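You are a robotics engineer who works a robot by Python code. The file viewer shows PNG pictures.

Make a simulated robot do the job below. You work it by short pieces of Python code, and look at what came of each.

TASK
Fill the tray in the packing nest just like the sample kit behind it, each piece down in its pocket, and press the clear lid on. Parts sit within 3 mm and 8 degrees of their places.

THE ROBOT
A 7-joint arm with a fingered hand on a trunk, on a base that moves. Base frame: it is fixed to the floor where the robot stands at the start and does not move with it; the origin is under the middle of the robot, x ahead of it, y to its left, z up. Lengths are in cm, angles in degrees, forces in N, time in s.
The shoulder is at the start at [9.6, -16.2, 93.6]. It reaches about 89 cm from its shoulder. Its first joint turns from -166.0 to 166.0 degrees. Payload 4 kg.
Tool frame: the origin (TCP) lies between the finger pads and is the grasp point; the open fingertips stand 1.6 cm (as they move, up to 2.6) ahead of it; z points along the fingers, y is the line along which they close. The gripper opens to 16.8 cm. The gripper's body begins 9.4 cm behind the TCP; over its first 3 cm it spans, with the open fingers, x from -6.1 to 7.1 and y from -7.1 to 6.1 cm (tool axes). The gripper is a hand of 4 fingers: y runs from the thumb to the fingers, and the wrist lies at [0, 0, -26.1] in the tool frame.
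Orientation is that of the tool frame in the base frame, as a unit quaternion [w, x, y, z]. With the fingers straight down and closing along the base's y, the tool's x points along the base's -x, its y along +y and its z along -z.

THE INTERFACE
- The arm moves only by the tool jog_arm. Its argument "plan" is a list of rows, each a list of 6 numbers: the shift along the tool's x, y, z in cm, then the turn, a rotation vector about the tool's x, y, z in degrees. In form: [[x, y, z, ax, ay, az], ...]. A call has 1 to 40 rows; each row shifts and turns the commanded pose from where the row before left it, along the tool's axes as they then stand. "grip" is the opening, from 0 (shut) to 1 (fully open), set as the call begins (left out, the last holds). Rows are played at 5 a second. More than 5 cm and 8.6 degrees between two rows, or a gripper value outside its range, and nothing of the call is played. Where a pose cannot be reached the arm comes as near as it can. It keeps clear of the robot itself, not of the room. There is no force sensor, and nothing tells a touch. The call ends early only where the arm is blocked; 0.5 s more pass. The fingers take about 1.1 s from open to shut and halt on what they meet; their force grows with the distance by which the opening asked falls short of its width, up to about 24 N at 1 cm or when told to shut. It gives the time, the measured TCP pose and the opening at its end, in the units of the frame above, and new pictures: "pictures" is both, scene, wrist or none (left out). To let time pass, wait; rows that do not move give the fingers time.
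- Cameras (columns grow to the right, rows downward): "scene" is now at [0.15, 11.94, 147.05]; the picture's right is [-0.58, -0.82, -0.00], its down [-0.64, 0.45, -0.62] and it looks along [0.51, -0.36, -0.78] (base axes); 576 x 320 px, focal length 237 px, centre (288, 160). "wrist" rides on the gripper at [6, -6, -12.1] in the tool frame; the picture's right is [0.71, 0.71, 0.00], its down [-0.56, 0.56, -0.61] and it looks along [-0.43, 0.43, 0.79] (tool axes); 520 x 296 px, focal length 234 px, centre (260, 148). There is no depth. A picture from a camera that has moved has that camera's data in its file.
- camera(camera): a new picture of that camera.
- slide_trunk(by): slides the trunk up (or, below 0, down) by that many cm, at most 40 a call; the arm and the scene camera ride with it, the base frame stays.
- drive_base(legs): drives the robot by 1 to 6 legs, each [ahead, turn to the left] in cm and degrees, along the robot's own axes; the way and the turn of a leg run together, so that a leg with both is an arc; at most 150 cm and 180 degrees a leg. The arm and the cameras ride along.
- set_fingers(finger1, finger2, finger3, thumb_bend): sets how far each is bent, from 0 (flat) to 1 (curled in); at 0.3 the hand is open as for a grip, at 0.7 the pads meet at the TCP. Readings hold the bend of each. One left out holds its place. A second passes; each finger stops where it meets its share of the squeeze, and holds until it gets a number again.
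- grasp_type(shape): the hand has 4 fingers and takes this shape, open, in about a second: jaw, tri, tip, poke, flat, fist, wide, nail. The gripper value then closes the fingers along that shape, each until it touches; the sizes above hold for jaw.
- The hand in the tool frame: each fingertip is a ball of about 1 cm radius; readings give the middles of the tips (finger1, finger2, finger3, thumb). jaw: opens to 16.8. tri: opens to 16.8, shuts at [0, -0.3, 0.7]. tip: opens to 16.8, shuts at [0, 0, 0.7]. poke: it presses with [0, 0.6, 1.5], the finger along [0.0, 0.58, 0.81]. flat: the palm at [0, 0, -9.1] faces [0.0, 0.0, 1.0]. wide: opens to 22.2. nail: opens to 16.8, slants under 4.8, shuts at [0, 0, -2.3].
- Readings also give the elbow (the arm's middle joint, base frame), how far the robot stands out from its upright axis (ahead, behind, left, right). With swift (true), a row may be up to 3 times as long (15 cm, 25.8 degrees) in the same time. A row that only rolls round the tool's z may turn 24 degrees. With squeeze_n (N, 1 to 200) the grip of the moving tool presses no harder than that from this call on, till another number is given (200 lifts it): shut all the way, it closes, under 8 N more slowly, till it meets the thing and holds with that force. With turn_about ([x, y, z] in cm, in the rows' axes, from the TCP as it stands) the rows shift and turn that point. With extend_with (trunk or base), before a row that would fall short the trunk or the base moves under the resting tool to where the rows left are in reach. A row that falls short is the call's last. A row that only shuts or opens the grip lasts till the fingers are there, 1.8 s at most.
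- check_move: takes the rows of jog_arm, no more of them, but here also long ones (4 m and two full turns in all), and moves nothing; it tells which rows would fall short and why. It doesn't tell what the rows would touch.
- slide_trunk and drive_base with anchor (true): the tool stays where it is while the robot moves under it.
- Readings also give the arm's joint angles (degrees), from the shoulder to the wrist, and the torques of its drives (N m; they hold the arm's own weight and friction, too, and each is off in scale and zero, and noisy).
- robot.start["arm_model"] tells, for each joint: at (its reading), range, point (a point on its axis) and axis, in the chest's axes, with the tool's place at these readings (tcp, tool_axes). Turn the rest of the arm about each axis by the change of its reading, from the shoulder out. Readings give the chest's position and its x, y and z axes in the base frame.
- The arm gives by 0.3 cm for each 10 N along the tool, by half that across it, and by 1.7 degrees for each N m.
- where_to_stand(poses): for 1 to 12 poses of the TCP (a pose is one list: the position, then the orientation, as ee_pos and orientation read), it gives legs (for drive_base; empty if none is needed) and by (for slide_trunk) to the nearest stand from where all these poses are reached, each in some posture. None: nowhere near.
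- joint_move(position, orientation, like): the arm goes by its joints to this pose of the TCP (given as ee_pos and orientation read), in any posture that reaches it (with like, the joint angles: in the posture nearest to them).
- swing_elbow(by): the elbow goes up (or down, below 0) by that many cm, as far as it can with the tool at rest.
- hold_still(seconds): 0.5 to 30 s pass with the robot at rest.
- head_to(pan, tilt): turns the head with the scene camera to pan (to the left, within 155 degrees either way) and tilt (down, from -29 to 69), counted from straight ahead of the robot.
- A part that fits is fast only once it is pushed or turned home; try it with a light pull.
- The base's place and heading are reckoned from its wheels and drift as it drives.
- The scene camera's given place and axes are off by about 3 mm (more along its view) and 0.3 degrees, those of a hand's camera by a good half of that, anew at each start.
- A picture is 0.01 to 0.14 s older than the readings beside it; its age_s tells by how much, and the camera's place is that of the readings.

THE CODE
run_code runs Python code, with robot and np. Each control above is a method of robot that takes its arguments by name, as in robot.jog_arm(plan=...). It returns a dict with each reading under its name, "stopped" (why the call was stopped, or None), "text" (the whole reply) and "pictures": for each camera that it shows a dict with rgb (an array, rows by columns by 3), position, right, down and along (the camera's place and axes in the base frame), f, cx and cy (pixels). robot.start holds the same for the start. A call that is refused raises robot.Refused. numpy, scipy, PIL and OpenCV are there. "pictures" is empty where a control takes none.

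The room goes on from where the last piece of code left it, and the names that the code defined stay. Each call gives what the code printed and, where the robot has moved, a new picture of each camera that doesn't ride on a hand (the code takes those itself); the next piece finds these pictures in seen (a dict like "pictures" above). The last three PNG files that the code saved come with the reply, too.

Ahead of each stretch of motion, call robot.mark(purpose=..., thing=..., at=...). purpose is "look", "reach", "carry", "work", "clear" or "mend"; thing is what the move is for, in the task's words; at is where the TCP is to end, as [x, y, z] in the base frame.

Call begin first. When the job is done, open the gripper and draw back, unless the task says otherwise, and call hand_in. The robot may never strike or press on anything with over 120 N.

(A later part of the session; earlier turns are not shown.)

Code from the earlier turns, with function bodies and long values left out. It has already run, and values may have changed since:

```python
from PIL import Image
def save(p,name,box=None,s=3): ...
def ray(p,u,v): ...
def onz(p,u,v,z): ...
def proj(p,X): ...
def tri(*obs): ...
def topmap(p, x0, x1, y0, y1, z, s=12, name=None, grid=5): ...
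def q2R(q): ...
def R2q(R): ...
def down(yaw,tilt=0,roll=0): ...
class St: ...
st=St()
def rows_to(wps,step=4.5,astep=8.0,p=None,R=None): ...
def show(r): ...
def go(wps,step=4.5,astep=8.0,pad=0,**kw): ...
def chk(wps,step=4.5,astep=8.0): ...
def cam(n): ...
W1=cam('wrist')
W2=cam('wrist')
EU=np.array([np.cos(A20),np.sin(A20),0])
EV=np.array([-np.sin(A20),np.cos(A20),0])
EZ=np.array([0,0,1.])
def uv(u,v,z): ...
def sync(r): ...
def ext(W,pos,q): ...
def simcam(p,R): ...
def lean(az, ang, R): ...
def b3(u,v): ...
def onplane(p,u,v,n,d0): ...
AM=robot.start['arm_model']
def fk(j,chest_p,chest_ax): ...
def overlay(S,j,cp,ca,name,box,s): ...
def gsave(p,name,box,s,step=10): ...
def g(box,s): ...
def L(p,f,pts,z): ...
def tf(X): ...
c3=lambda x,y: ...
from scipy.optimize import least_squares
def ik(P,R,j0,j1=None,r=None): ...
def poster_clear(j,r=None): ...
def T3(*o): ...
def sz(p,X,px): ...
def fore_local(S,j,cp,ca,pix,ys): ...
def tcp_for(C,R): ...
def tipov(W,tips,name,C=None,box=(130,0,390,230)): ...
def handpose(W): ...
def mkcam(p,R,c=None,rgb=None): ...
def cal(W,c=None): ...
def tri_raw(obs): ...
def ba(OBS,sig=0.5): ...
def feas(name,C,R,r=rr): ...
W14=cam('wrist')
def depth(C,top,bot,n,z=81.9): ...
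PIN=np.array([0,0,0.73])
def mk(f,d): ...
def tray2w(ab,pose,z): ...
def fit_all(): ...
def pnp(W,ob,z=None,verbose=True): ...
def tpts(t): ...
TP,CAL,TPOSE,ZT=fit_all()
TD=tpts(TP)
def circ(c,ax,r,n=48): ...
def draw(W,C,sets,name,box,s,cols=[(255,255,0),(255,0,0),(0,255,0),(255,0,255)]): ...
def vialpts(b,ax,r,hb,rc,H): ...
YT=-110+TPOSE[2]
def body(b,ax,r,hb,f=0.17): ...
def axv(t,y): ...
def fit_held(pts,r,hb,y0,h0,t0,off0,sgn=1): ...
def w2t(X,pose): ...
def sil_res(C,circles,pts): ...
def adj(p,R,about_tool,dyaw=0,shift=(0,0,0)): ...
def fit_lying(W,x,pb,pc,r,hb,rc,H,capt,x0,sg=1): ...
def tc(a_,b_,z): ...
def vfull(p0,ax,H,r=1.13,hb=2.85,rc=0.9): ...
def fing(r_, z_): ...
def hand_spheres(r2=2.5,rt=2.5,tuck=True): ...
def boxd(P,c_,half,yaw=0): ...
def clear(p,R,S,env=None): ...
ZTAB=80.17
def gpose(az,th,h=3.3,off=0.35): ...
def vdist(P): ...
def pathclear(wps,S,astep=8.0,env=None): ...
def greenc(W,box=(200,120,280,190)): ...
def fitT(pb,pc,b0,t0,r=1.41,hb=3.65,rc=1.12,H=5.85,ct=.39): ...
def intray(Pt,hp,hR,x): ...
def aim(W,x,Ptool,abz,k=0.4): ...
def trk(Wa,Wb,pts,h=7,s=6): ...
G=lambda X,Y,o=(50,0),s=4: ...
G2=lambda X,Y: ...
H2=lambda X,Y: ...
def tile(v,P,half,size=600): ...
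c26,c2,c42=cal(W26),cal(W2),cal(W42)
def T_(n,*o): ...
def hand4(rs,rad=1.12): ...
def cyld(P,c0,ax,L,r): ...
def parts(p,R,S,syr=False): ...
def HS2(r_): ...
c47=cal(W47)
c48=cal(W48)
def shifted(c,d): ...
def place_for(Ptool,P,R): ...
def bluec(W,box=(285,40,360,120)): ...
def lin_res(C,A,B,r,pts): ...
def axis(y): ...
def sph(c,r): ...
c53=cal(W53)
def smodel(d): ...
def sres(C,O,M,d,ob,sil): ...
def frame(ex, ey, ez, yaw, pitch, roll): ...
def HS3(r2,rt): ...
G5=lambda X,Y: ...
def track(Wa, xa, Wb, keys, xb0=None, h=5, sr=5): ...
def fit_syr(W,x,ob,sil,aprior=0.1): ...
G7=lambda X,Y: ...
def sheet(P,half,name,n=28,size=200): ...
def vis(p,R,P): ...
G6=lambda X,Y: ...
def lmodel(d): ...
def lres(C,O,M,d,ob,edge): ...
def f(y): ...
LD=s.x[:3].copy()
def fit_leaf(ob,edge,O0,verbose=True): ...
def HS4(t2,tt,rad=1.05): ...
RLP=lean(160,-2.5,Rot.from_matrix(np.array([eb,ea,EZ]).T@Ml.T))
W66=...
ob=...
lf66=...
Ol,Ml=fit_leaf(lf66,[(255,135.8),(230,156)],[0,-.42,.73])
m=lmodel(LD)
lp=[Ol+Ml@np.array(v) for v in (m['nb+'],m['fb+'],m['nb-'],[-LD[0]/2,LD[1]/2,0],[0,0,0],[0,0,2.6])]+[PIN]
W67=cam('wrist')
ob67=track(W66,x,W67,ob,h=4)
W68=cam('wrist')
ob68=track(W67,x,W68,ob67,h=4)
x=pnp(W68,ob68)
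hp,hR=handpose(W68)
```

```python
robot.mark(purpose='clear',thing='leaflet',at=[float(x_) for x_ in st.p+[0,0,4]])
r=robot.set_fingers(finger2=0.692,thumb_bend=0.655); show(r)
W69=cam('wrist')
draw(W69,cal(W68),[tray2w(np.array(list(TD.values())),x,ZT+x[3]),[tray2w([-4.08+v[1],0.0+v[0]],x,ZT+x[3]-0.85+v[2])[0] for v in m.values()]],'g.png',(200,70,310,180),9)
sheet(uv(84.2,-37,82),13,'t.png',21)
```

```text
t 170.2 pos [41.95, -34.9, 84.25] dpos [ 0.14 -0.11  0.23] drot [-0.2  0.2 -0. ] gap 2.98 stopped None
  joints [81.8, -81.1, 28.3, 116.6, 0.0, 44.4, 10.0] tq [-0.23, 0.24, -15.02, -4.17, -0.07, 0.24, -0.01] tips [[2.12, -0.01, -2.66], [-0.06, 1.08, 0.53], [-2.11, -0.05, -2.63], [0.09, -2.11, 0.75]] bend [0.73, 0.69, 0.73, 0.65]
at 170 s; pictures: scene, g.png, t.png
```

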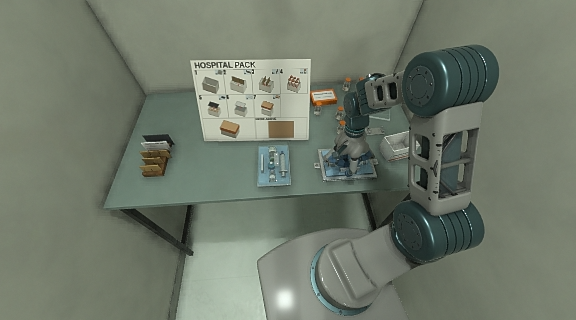

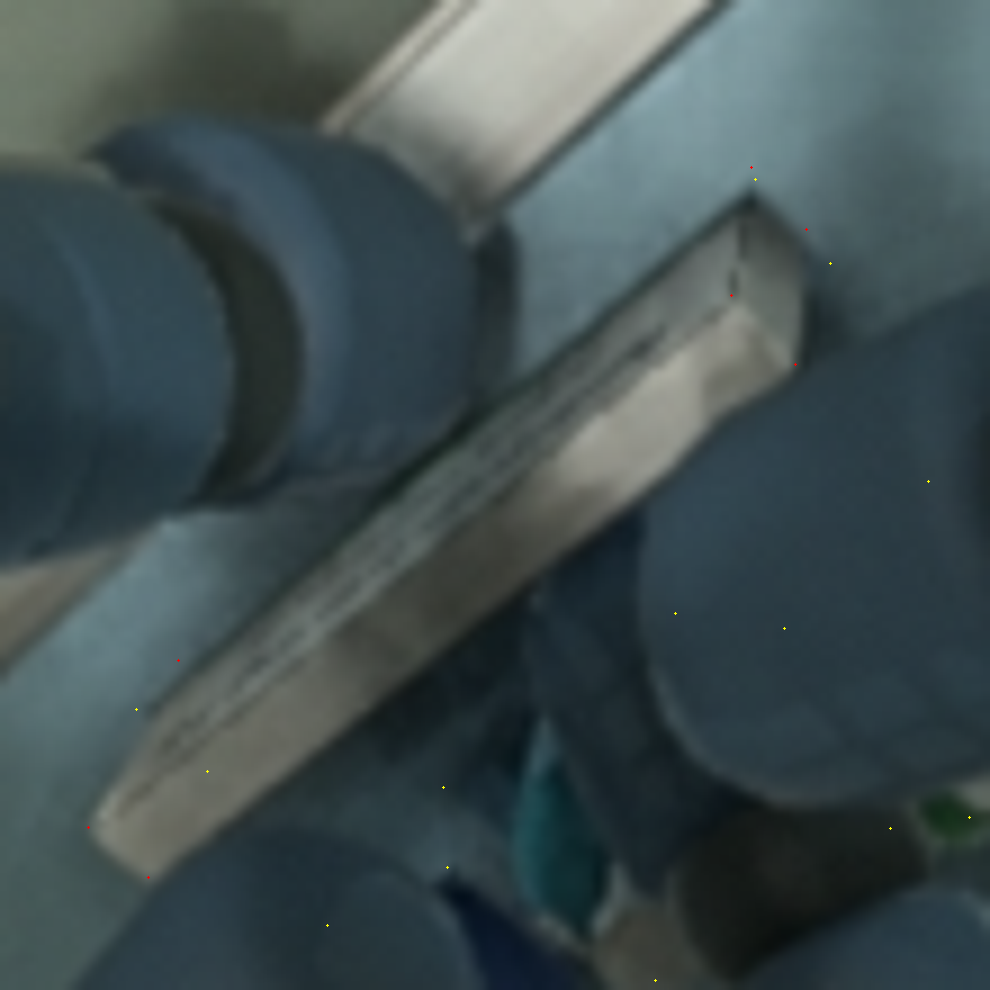

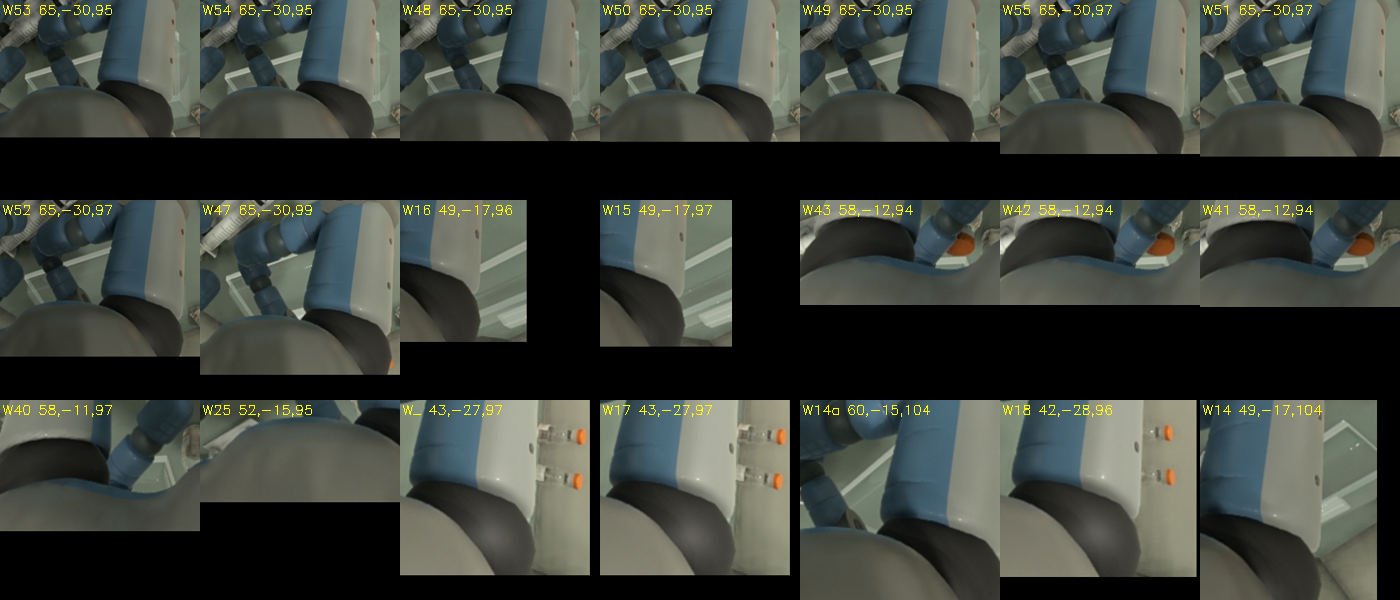

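```python
Image.fromarray(W2['rgb']).resize((1560,888),Image.BICUBIC).save('w.png')
Image.fromarray(W1['rgb']).resize((1560,888),Image.BICUBIC).save('w2.png')
Image.fromarray(W14['rgb']).crop((330,100,520,296)).resize((950,980),Image.BICUBIC).save('w3.png')
```

```text
at 170 s; pictures: w.png, w2.png, w3.png
```

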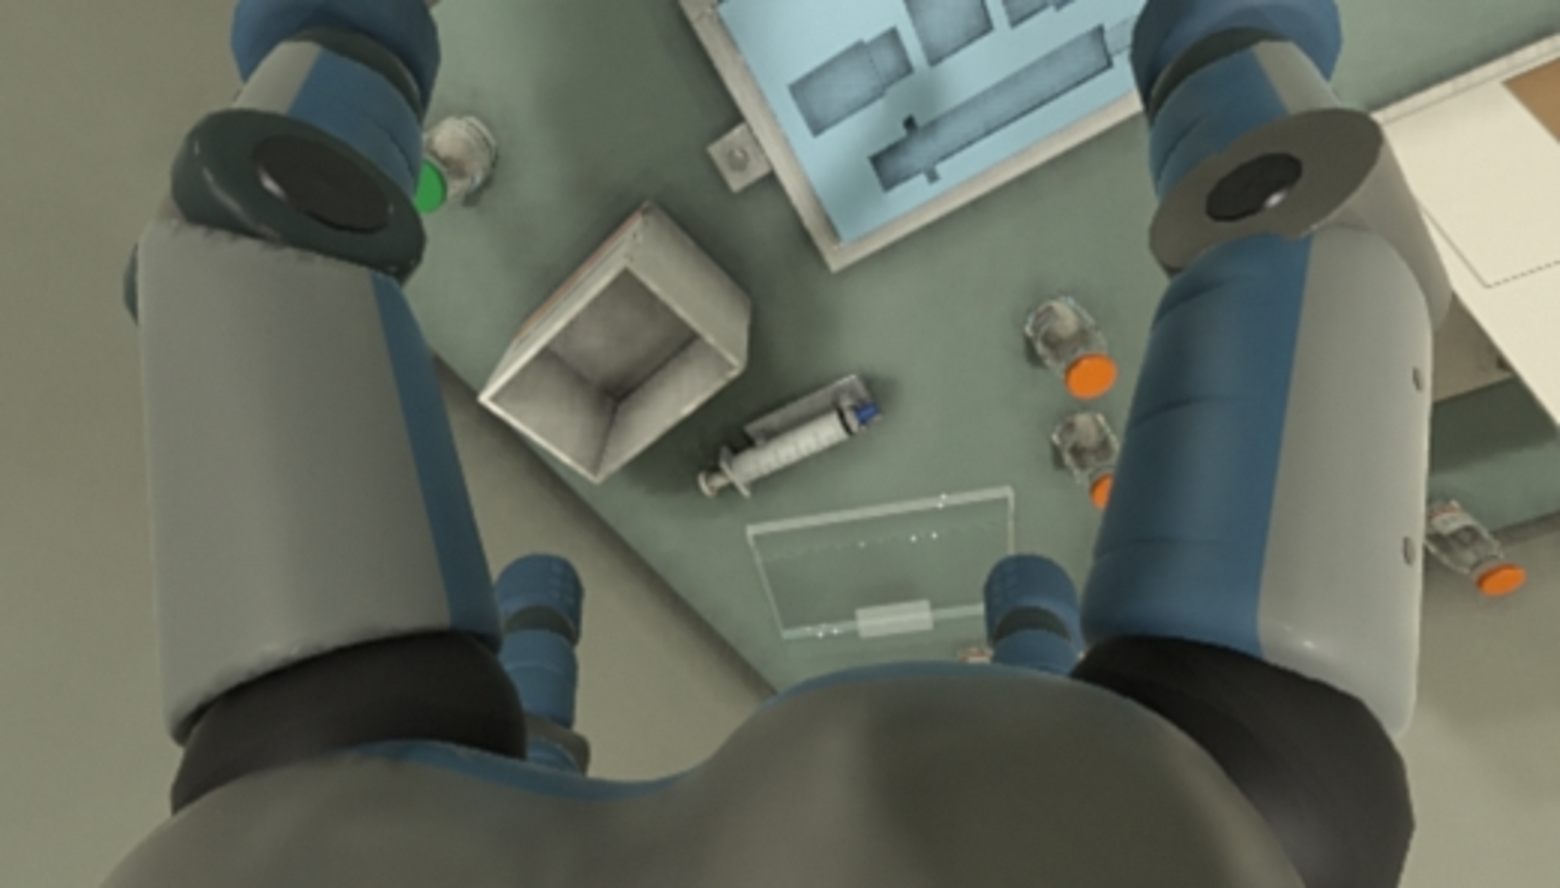

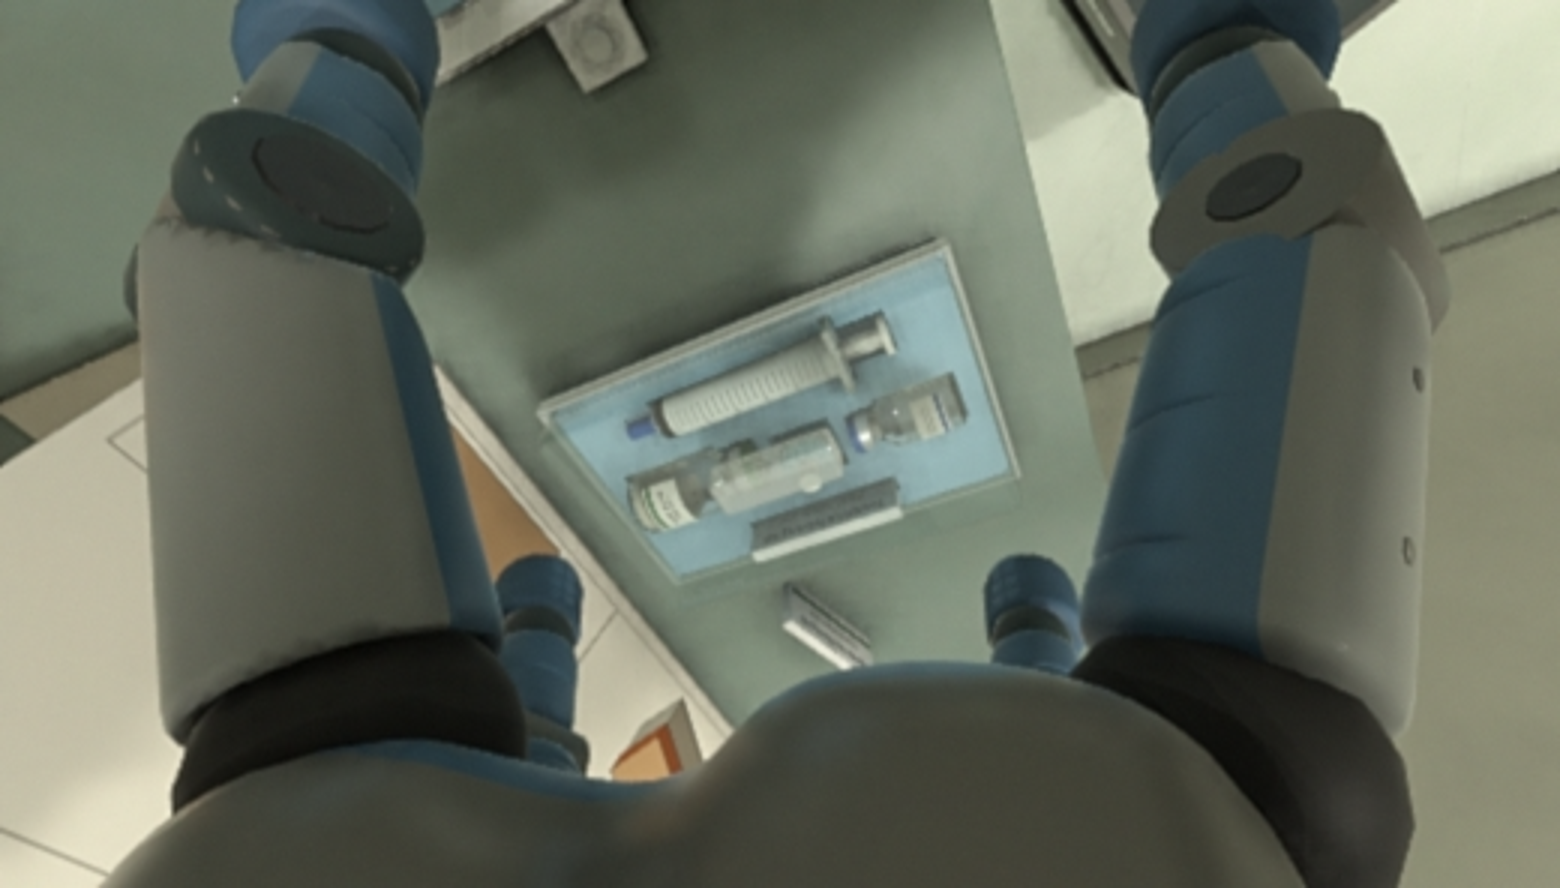

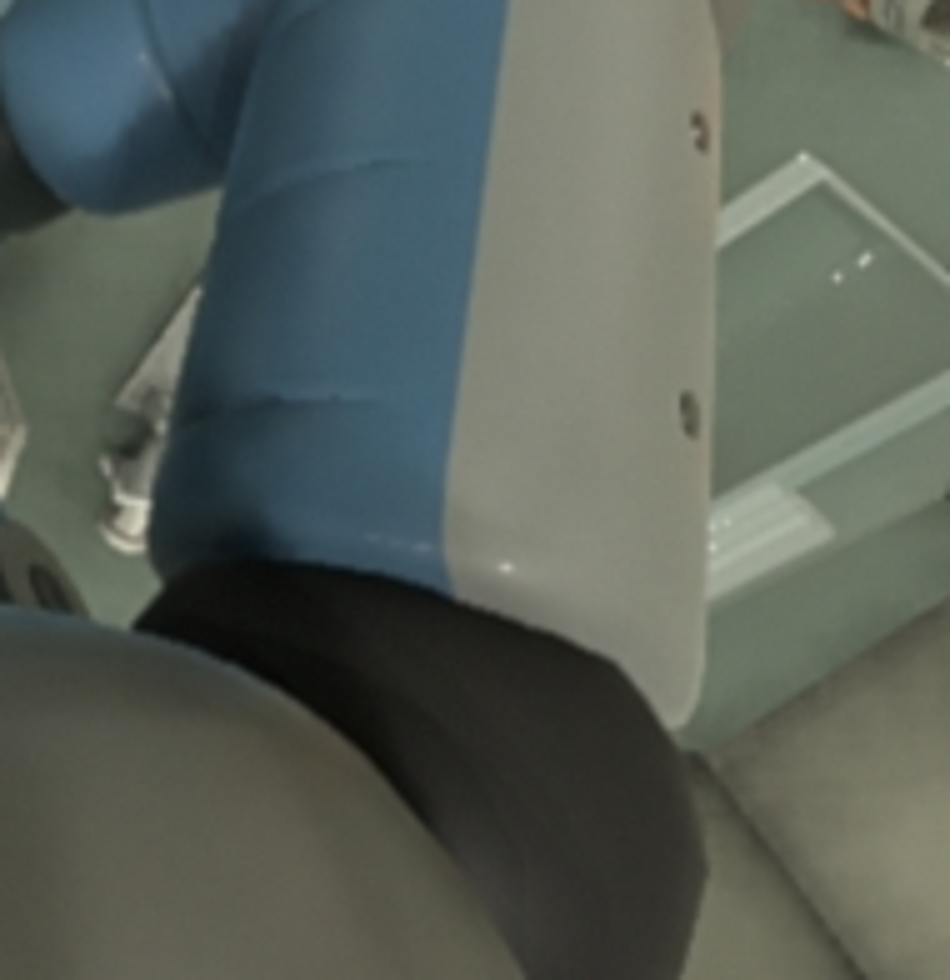

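```python
print('corner from W47/48/53',[tf(onz(c_,*q,ZTAB)) for c_,q in ((c47,(260.3,170)),(c48,(254,197.3)),(c53,(252.3,202.3)))], [tf(onz(c_,*q,ZTAB+.6)) for c_,q in ((c47,(260.3,174.8)),(c48,(253.7,203.5)))])
print('W2 corners',[tf(onz(c2,X_/3-.5,Y_/3-.5,ZTAB+dz)) for X_,Y_,dz in ((746,526,0),(1011,485,0),(783,638,.3))])
for z in (84,84.5,85): print(z,'W2 handle top',[tf(onz(c2,X_/3-.5,Y_/3-.5,z)) for X_,Y_ in ((859,636),(932,627))])
HL=np.array([84.2,-37.0]); RD0=down(YT+45-17.5); RDP=down(YT+45)
def pose(p,R): 
    q=R.as_quat(); return [*map(float,p),float(q[3]),*map(float,q[:3])]
P_=[pose(tcp_for(uv(*HL,84.6),RD0),RD0),pose(tcp_for(uv(*HL,89),RD0),RD0),pose(tcp_for(uv(81,-35,93.5),RD0),RD0),pose(tcp_for(tc(0,0,3.5),RDP),RDP),pose(tcp_for(tc(0,0,10),RDP),RDP)]
print(robot.where_to_stand(poses=P_)['text'])
```

```text
corner from W47/48/53 [array([ 75.73, -42.58,  80.17]), array([ 75.7 , -42.71,  80.17]), array([ 75.75, -42.75,  80.17])] [array([ 75.87, -42.66,  80.77]), array([ 75.85, -42.82,  80.77])]
W2 corners [array([ 75.52, -43.28,  80.17]), array([ 80.88, -26.65,  80.17]), array([ 86.94, -46.96,  80.47])]
84 W2 handle top [array([ 85.26, -39.97,  84.  ]), array([ 86.84, -35.23,  84.  ])]
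84.5 W2 handle top [array([ 84.63, -39.71,  84.5 ]), array([ 86.2 , -35.06,  84.5 ])]
85 W2 handle top [array([ 84.01, -39.46,  85.  ]), array([ 85.55, -34.88,  85.  ])]
legs: [[0.0, -26.6], [16.77, 0.0], [0.0, 26.6]]
by: 0.0
at 170 s; pictures: scene
```

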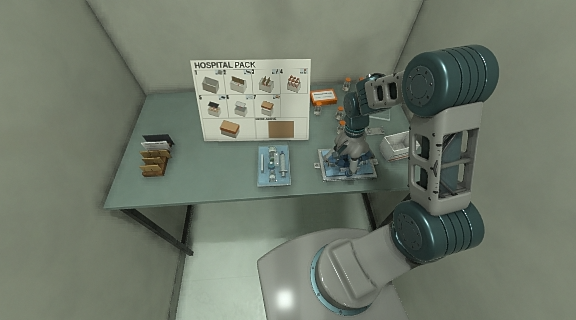

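```python
print(AM['range'])
r0=st.last; hd=np.radians(-8.3); fw=np.array([np.cos(hd),np.sin(hd),0])
for d in (0,4,6,8,10,12):
    rr={'chest position':np.array(r0['chest position'])+d*fw,'chest axes':r0['chest axes']}; out=[]
    for P,R in ((tcp_for(uv(*HL,84.6),RD0),RD0),(tcp_for(uv(*HL,89),RD0),RD0),(tcp_for(uv(81,-35,93.5),RD0),RD0),(tcp_for(tc(0,0,3.5),RDP),RDP)):
        j,e=ik(P,R,[70,-45,55,55,0,70,-40],r=rr); out.append((np.round(j).astype(int).tolist(),round(e,1)))
    print(d,out)
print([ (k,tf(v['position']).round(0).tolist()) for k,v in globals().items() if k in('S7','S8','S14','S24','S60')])
```

```text
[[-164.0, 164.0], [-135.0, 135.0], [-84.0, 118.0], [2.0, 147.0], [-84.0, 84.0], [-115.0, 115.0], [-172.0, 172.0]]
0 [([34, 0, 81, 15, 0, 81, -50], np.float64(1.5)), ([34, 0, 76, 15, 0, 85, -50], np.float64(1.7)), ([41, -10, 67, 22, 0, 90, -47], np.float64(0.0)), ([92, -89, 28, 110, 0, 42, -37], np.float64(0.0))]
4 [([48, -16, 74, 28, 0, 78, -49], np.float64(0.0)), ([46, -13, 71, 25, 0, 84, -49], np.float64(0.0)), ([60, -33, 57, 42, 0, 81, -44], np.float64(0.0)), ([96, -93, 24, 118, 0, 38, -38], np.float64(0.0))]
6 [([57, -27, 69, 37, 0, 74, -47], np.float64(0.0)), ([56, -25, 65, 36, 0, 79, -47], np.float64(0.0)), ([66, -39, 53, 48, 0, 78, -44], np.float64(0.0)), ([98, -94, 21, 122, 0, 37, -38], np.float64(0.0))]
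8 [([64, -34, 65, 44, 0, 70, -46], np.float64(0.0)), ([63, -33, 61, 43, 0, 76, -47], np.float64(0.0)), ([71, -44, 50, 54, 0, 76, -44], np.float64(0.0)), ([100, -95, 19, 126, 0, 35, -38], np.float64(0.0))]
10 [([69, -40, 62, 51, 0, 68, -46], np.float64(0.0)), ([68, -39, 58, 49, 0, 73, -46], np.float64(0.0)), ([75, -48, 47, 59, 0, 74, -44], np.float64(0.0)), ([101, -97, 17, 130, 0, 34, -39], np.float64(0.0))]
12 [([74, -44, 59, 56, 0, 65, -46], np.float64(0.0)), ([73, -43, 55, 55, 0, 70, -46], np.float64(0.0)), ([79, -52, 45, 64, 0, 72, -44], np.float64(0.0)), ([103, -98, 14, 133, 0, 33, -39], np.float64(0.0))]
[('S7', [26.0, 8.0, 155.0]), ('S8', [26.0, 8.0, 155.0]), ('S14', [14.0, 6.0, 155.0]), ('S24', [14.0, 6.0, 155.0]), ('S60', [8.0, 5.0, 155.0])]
at 170 s; pictures: none, as the robot has not moved
```

```python
R1_=down(-92)
wps=[(st.p+uv(0.1,0,2.5),RLP,1.3),(tcp_for(uv(58.5,-23,91),R1_),R1_,3.5)]
r=go(wps)
robot.mark(purpose='reach',thing='clear lid',at=[float(x_) for x_ in tcp_for(uv(*HL,84.7),RD0)])
r=robot.grasp_type(shape='jaw'); show(r)
W70=cam('wrist'); Image.fromarray(W70['rgb']).resize((1560,888),Image.BICUBIC).save('w.png')
```

```text
t 171.7 pos [47.52, -42.09, 91.97] dpos [ 0.41 -0.47  0.24] drot [-0.2  0.   0.2] gap 2.94 stopped None
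  joints [82.3, -72.6, 21.9, 106.1, 0.3, 51.9, -16.7] tq [-0.24, -0.23, -15.77, -5.39, 0.06, -0.02, 0.02] tips [[2.12, -0.01, -2.66], [0.0, 1.24, 0.7], [-2.11, -0.05, -2.63], [-0.01, -2.03, 0.62]] bend [0.73, 0.69, 0.73, 0.65]
t 172.6 pos [47.49, -42.07, 91.93] dpos [ 0.38 -0.45  0.2 ] drot [-0.3 -0.2  0.1] gap 16.77 stopped None
  joints [82.3, -72.8, 21.8, 106.3, 0.5, 51.7, -16.5] tq [-0.3, 0.25, -15.71, -5.65, -0.02, 0.03, 0.0] tips [[9.12, 0.07, 0.71], [0.09, 9.11, 0.75], [-9.12, 0.04, 0.79], [0.05, -9.17, 0.71]] bend [0.31, 0.31, 0.31, 0.3]
at 173 s; pictures: scene, w.png
```

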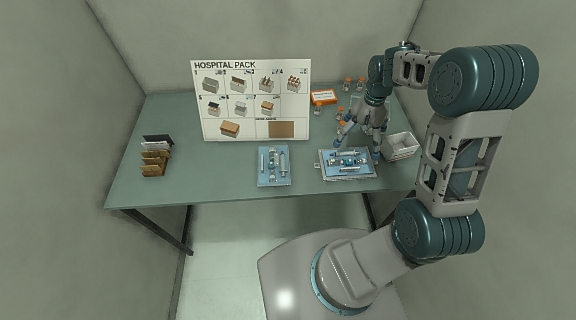

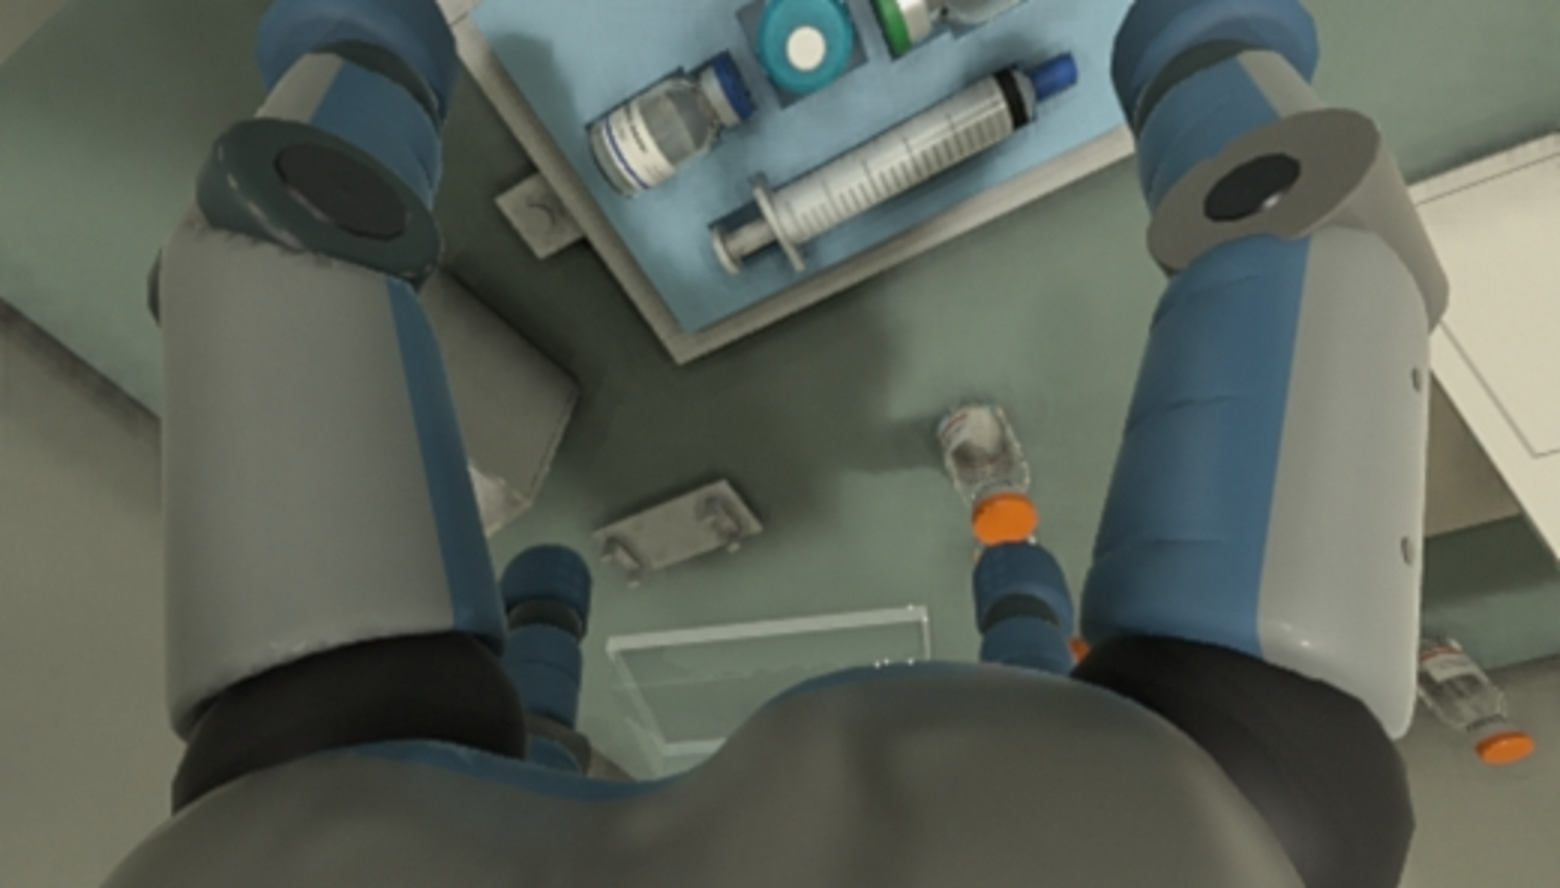

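```python
H3=lambda X,Y:(X/3-.5,Y/3-.5)
c70=cal(W70); x70=pnp(W70,{'trRF':H3(690,335),'trRN':H3(469,14),'adRF':H3(783,108),'adRN':H3(735,10),'adLF':H3(866,62),'gnF':H3(893,60)})
LN=[tf(onz(c70,*H3(*q),ZTAB+x70[3])) for q in ((606,639),(924,604))]; print(LN,np.linalg.norm(LN[0]-LN[1]),np.degrees(np.arctan2(*(LN[1]-LN[0])[:2])))
r=robot.drive_base(legs=[[7,0]]); sync(r); show(r); print(r['robot x, y, heading'])
W71=cam('wrist'); Image.fromarray(W71['rgb']).resize((1560,888),Image.BICUBIC).save('w.png')
```

```text
pose [ 55.08 -19.76   1.02  -0.09] {'adRN': [0.1, 0.8], 'adLF': [1.0, -0.7]}
[array([ 75.87, -43.01,  80.08]), array([ 80.93, -26.2 ,  80.08])] 17.5550477071411 16.752388492635724
t 173.9 pos [54.16, -43.09, 91.97] dpos [0. 0. 0.] drot [0. 0. 0.] gap 16.8 stopped None
  joints [82.3, -72.8, 21.8, 106.3, 0.5, 51.7, -16.5] tq [-0.22, 0.09, -15.51, -5.57, 0.03, 0.0, 0.0] tips [[9.34, -0.06, 0.76], [0.06, 9.35, 0.67], [-9.48, -0.06, 0.63], [0.07, -9.45, 0.66]] bend [0.3, 0.3, 0.3, 0.3]
[12.63, -13.57, -8.7]
at 174 s; pictures: scene, w.png
```

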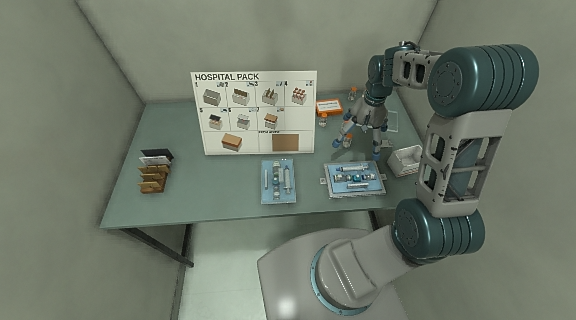

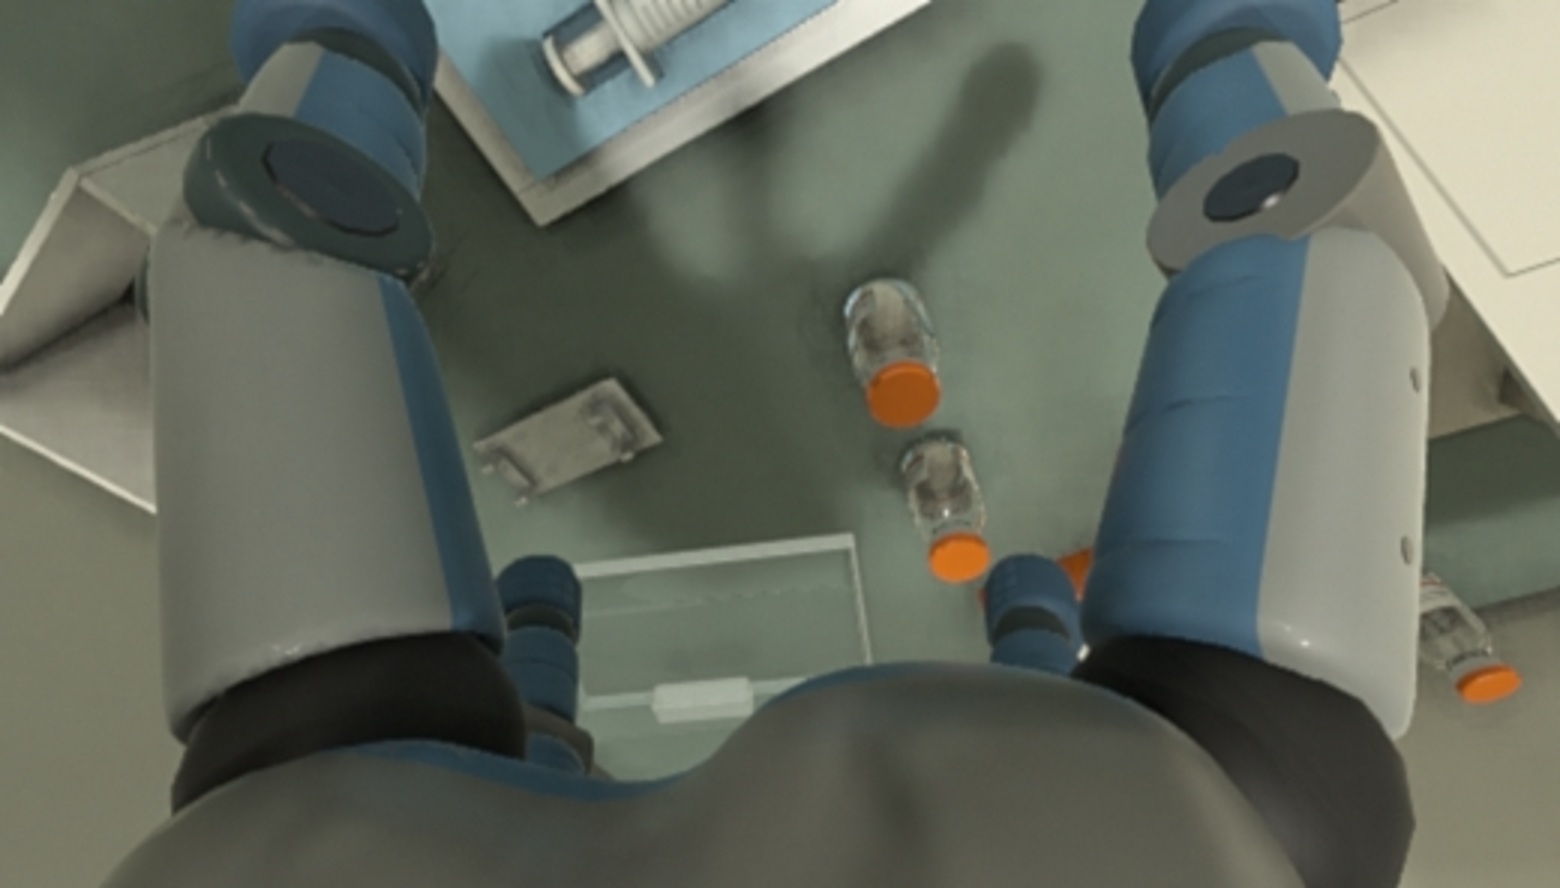

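```python
c71=cal(W71)
A_=tf(onz(c71,*H3(853,533),ZTAB)); B_=tf(onz(c71,*H3(590,562),ZTAB)); ang=np.degrees(np.arctan2(*(A_-B_)[:2])); print(A_,B_,ang,'trRF',tf(onz(c71,*H3(541,181),ZT)),'exp',tf(tc(*TD['trRF'],0)))
eL=np.array([np.sin(np.radians(ang)),np.cos(np.radians(ang))]); eW=np.array([eL[1],-eL[0]])
HL=A_[:2]-8.77*eL+5.92*eW; print(HL)
n=uv(*eW,0)
for q in ((651,685),(750,677),(657,712),(753,704)): print(q,tf(onplane(c71,*H3(*q),n,uv(*(HL-0.6*eW),0)@n)))
print([tf(onplane(c71,*H3(*q),n,uv(*(HL+0.6*eW),0)@n)) for q in ((662,724),(754,716))])
RD0=down(-110-ang+45)
wps=[(tcp_for(uv(75,-30,91),RD0),RD0,4),(tcp_for(uv(*HL,90.5),RD0),RD0,4),(tcp_for(uv(*HL,87.8),RD0),RD0,2.7)]
pc_=pathclear(wps,hand4([9.4]*4)); print({k:min(v) for k,v in pc_.items()}); pc_=pathclear(wps,hand4([4]*4)); print({k:min(v) for k,v in pc_.items()})
c=chk(wps+[(tcp_for(uv(*HL,84.6),RD0),RD0)])
if 'every row' in c['text']:
    r=go(wps,pad=1,grip=0.3); W72=cam('wrist'); Image.fromarray(W72['rgb']).resize((1560,888),Image.BICUBIC).save('w.png')
```

```text
[ 81.06 -26.17  80.17] [ 77.01 -38.67  80.17] 17.952324309360275 trRF [ 60.86 -28.06  81.85] exp [ 60.66 -28.    81.85]
[ 83.98863708 -36.33771286]
(651, 685) [ 82.75 -38.2   83.9 ]
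(750, 677) [ 84.31 -33.41  83.95]
(657, 712) [ 82.92 -37.69  85.42]
(753, 704) [ 84.37 -33.21  85.43]
[array([ 84.03, -38.15,  85.34]), array([ 85.46, -33.75,  85.33])]
{'table': 6.5, 'nest': 8.4, 'tray': 8.2, 'carton': 3.3, 'wall': 6.0, 'lid': 3.0, 'ov1': 4.0, 'ov2': 4.0, 'sample': 16.2, 'shandle': 22.0}
{'table': 6.5, 'nest': 8.7, 'tray': 8.8, 'carton': 7.4, 'wall': 7.9, 'lid': 3.0, 'ov1': 4.2, 'ov2': 5.0, 'sample': 20.2, 'shandle': 25.4}
9 every row is in reach
fingertips at the last pose, as now bent (base frame): [[65.4, -53.6, 84.6], [75.8, -61.7, 84.5], [67.7, -72.2, 84.6], [57.2, -64.0, 84.6]]
t 176.2 pos [66.35, -62.97, 88.62] dpos [-0.15 -0.1   0.09] drot [ 0.1  0.2 -0.1] gap 5.11 stopped None
  joints [56.9, -26.6, 60.3, 47.0, 0.6, 72.9, -46.5] tq [0.27, -0.28, -23.81, -6.28, 0.06, -0.03, -0.04] tips [[3.17, 0.02, 0.55], [0.0, 3.28, 0.52], [-3.32, -0.02, 0.62], [0.02, -3.2, 0.58]] bend [0.59, 0.59, 0.59, 0.58]
at 176 s; pictures: scene, w.png
```

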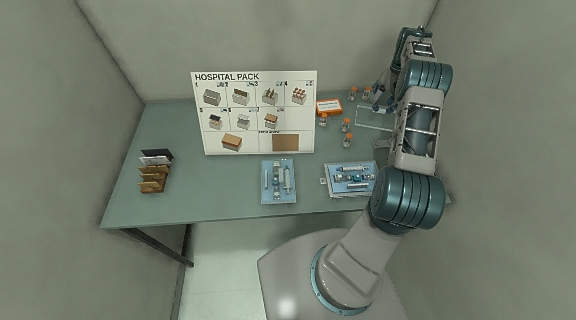

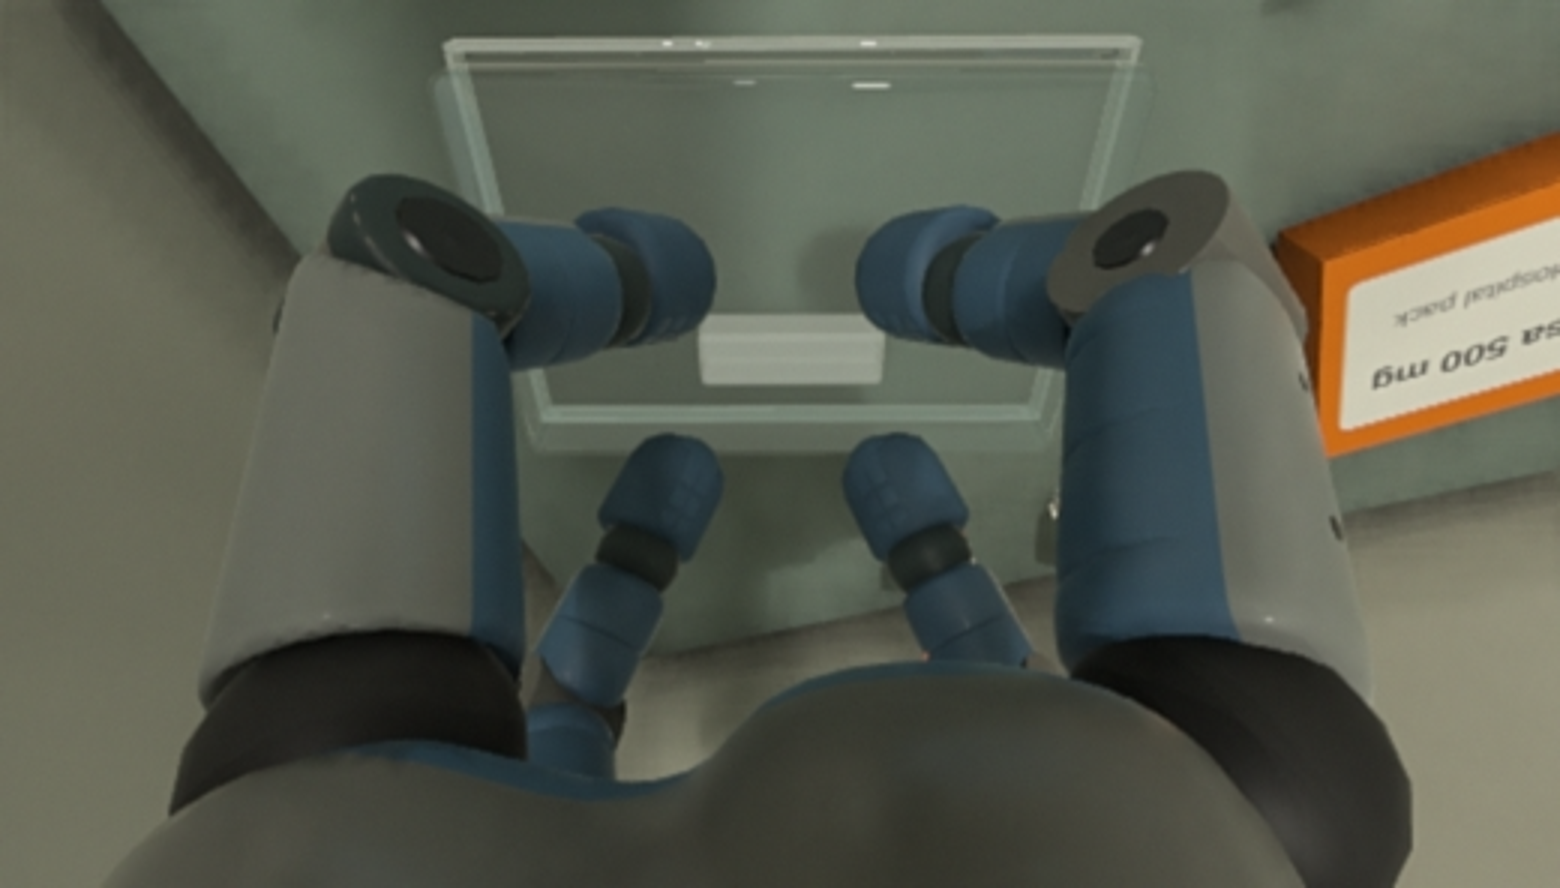

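```python
def crops(W,centres,half,s,name,cols=2,step=5,gain=None):
    T=[]
    for cx,cy in centres:
        V=dict(W)
        if gain:
            im=W['rgb'].astype(float); sub=im[max(0,cy-half):cy+half,max(0,cx-half):cx+half]; lo,hi=np.percentile(sub,[1,99.5]); V['rgb']=np.clip((im-lo)/(hi-lo)*255,0,255).astype(np.uint8)
        gsave(V,'tmp.png',(cx-half,cy-half,cx+half,cy+half),s,step); T.append(np.array(Image.open('tmp.png')))
    while len(T)%cols: T.append(np.zeros_like(T[0]))
    Image.fromarray(np.vstack([np.hstack(T[i:i+cols]) for i in range(0,len(T),cols)])).save(name)
crops(W72,[(155,24),(375,24),(183,138),(345,138),(240,116),(290,116)],18,13,'g.png',2,gain=True)
import os; os.remove('tmp.png')
```

```text
at 176 s; pictures: g.png
```

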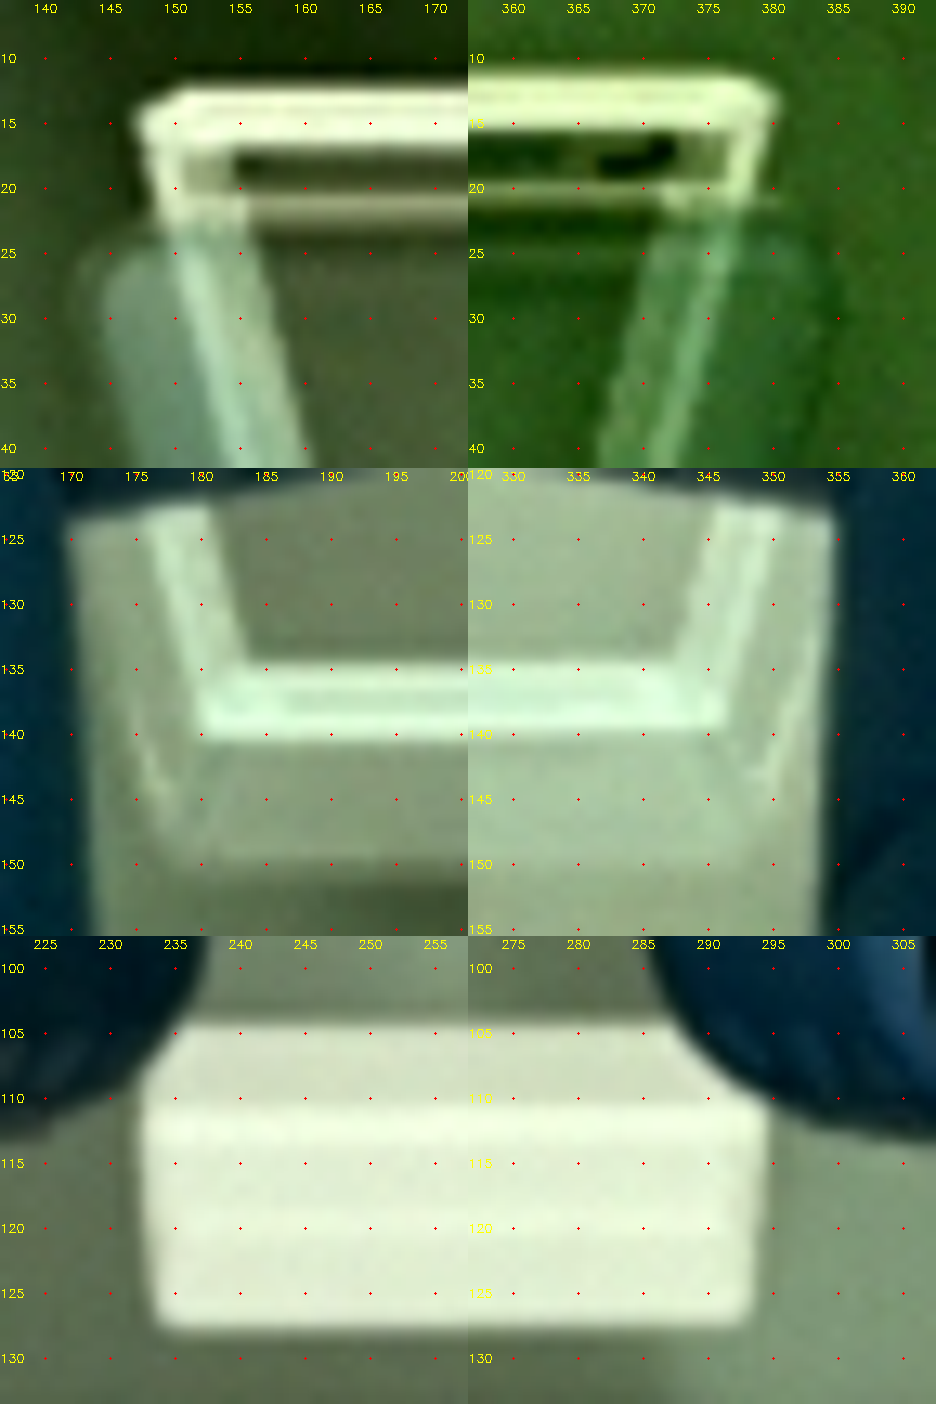

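```python
c72=cal(W72); hp,hR=handpose(W72)
def lidpts(d):
    L,Wd,hb,t,Hd,hl,hw,Hh=d
    return {'nb-':[-L,-Wd,0],'nb+':[L,-Wd,0],'nt-':[-L,-Wd,hb],'nt+':[L,-Wd,hb],'ft-':[-L,Wd,hb],'ft+':[L,Wd,hb],'fi-':[-L+t,Wd-t,0],'fi+':[L-t,Wd-t,0],
            'hft-':[-hl,hw,Hh],'hft+':[hl,hw,Hh],'hnb0':[0,-hw,Hd],'hnt-':[-hl,-hw,Hh],'hnt+':[hl,-hw,Hh],'hnb-':[-hl,-hw,Hd],'hnb+':[hl,-hw,Hd]}
o72={'nb-':(150.2,12.1),'nb+':(377.3,11.1),'nt-':(146.7,14.3),'nt+':(380.5,13.0),'ft-':(180.2,140.6),'ft+':(346.3,139.7),'fi-':(183.8,134.5),'fi+':(342.4,134.0),'hft-':(233.5,127.7),'hft+':(293.3,127.5),'hnb0':(263.5,104.0)}
o71={'nb+':H3(853,533),'hnb-':H3(651,685),'hnb+':H3(750,677),'hft-':H3(660,724),'hft+':H3(754,716)}
def lres2(C,O,M,d,ob): m=lidpts(d); return np.ravel([proj(C,O+M@np.array(m[k]))-q for k,q in ob.items()])
def f(y):
    O=uv(y[8],y[9],ZTAB); M=frame(EV,EU,EZ,y[10],0,0)
    return np.r_[lres2(shifted(c72,[0,0,y[11]]),O,M,y[:8],o72)/.5,lres2(shifted(c71,y[12:15]),O,M,y[:8],o71)/.8,y[11]/.12,y[12:15]/.2,(y[6]-.6)/.3]
s=least_squares(f,[8.8,5.9,.6,.2,3.6,2.5,.6,5.2,*HL,17.5,0,0,0,0],loss='soft_l1'); print(s.x.round(2)); print(np.sqrt(np.diag(np.linalg.inv(s.jac.T@s.jac))).round(2)); print(s.fun.round(1))
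LID=s.x[:8].copy(); LPOSE=s.x[8:11].copy(); print(tf(hp+hR.apply(PIN)),tf(hp-st.p))
O=uv(*LPOSE[:2],ZTAB); M=frame(EV,EU,EZ,LPOSE[2],0,0)
box=lambda l,w,z0,z1:[[a*l,b*w,z] for a in(-1,1) for b in (-1,1) for z in (z0,z1)]
draw(W72,shifted(c72,[0,0,s.x[11]]),[[O+M@np.array(v) for v in box(LID[0],LID[1],0,LID[2])+box(LID[5],LID[6],LID[4],LID[7])],[O+M@np.array(v) for v in box(LID[0]-.25,LID[1]-.25,LID[4],LID[4])]],'g.png',(135,0,395,160),6)
```

```text
[ 8.710e+00  5.820e+00  6.700e-01  2.800e-01  5.000e+00  2.190e+00
  6.300e-01  6.270e+00  8.407e+01 -3.632e+01  1.760e+01 -7.000e-02
 -1.700e-01 -1.900e-01  1.190e+00]
[0.07 0.05 0.08 0.05 0.16 0.04 0.09 0.15 0.07 0.02 0.1  0.15 0.19 0.25
 0.22]
[-0.3  1.4 -0.4  0.5  0.1 -0.2  0.3 -0.6 -0.3 -0.3 -0.4  0.5  0.1  0.2
 -0.4  0.2  0.  -0.2  1.4 -0.2  0.2 -0.8  1.  -6.6  2.1  0.7 -3.3  0.7
 -0.3  0.  -3.3  0.2 -0.6 -0.9 -1.   5.9  0.1]
[ 83.91 -36.47  87.95] [-0.08 -0.14  0.15]
at 176 s; pictures: g.png
```

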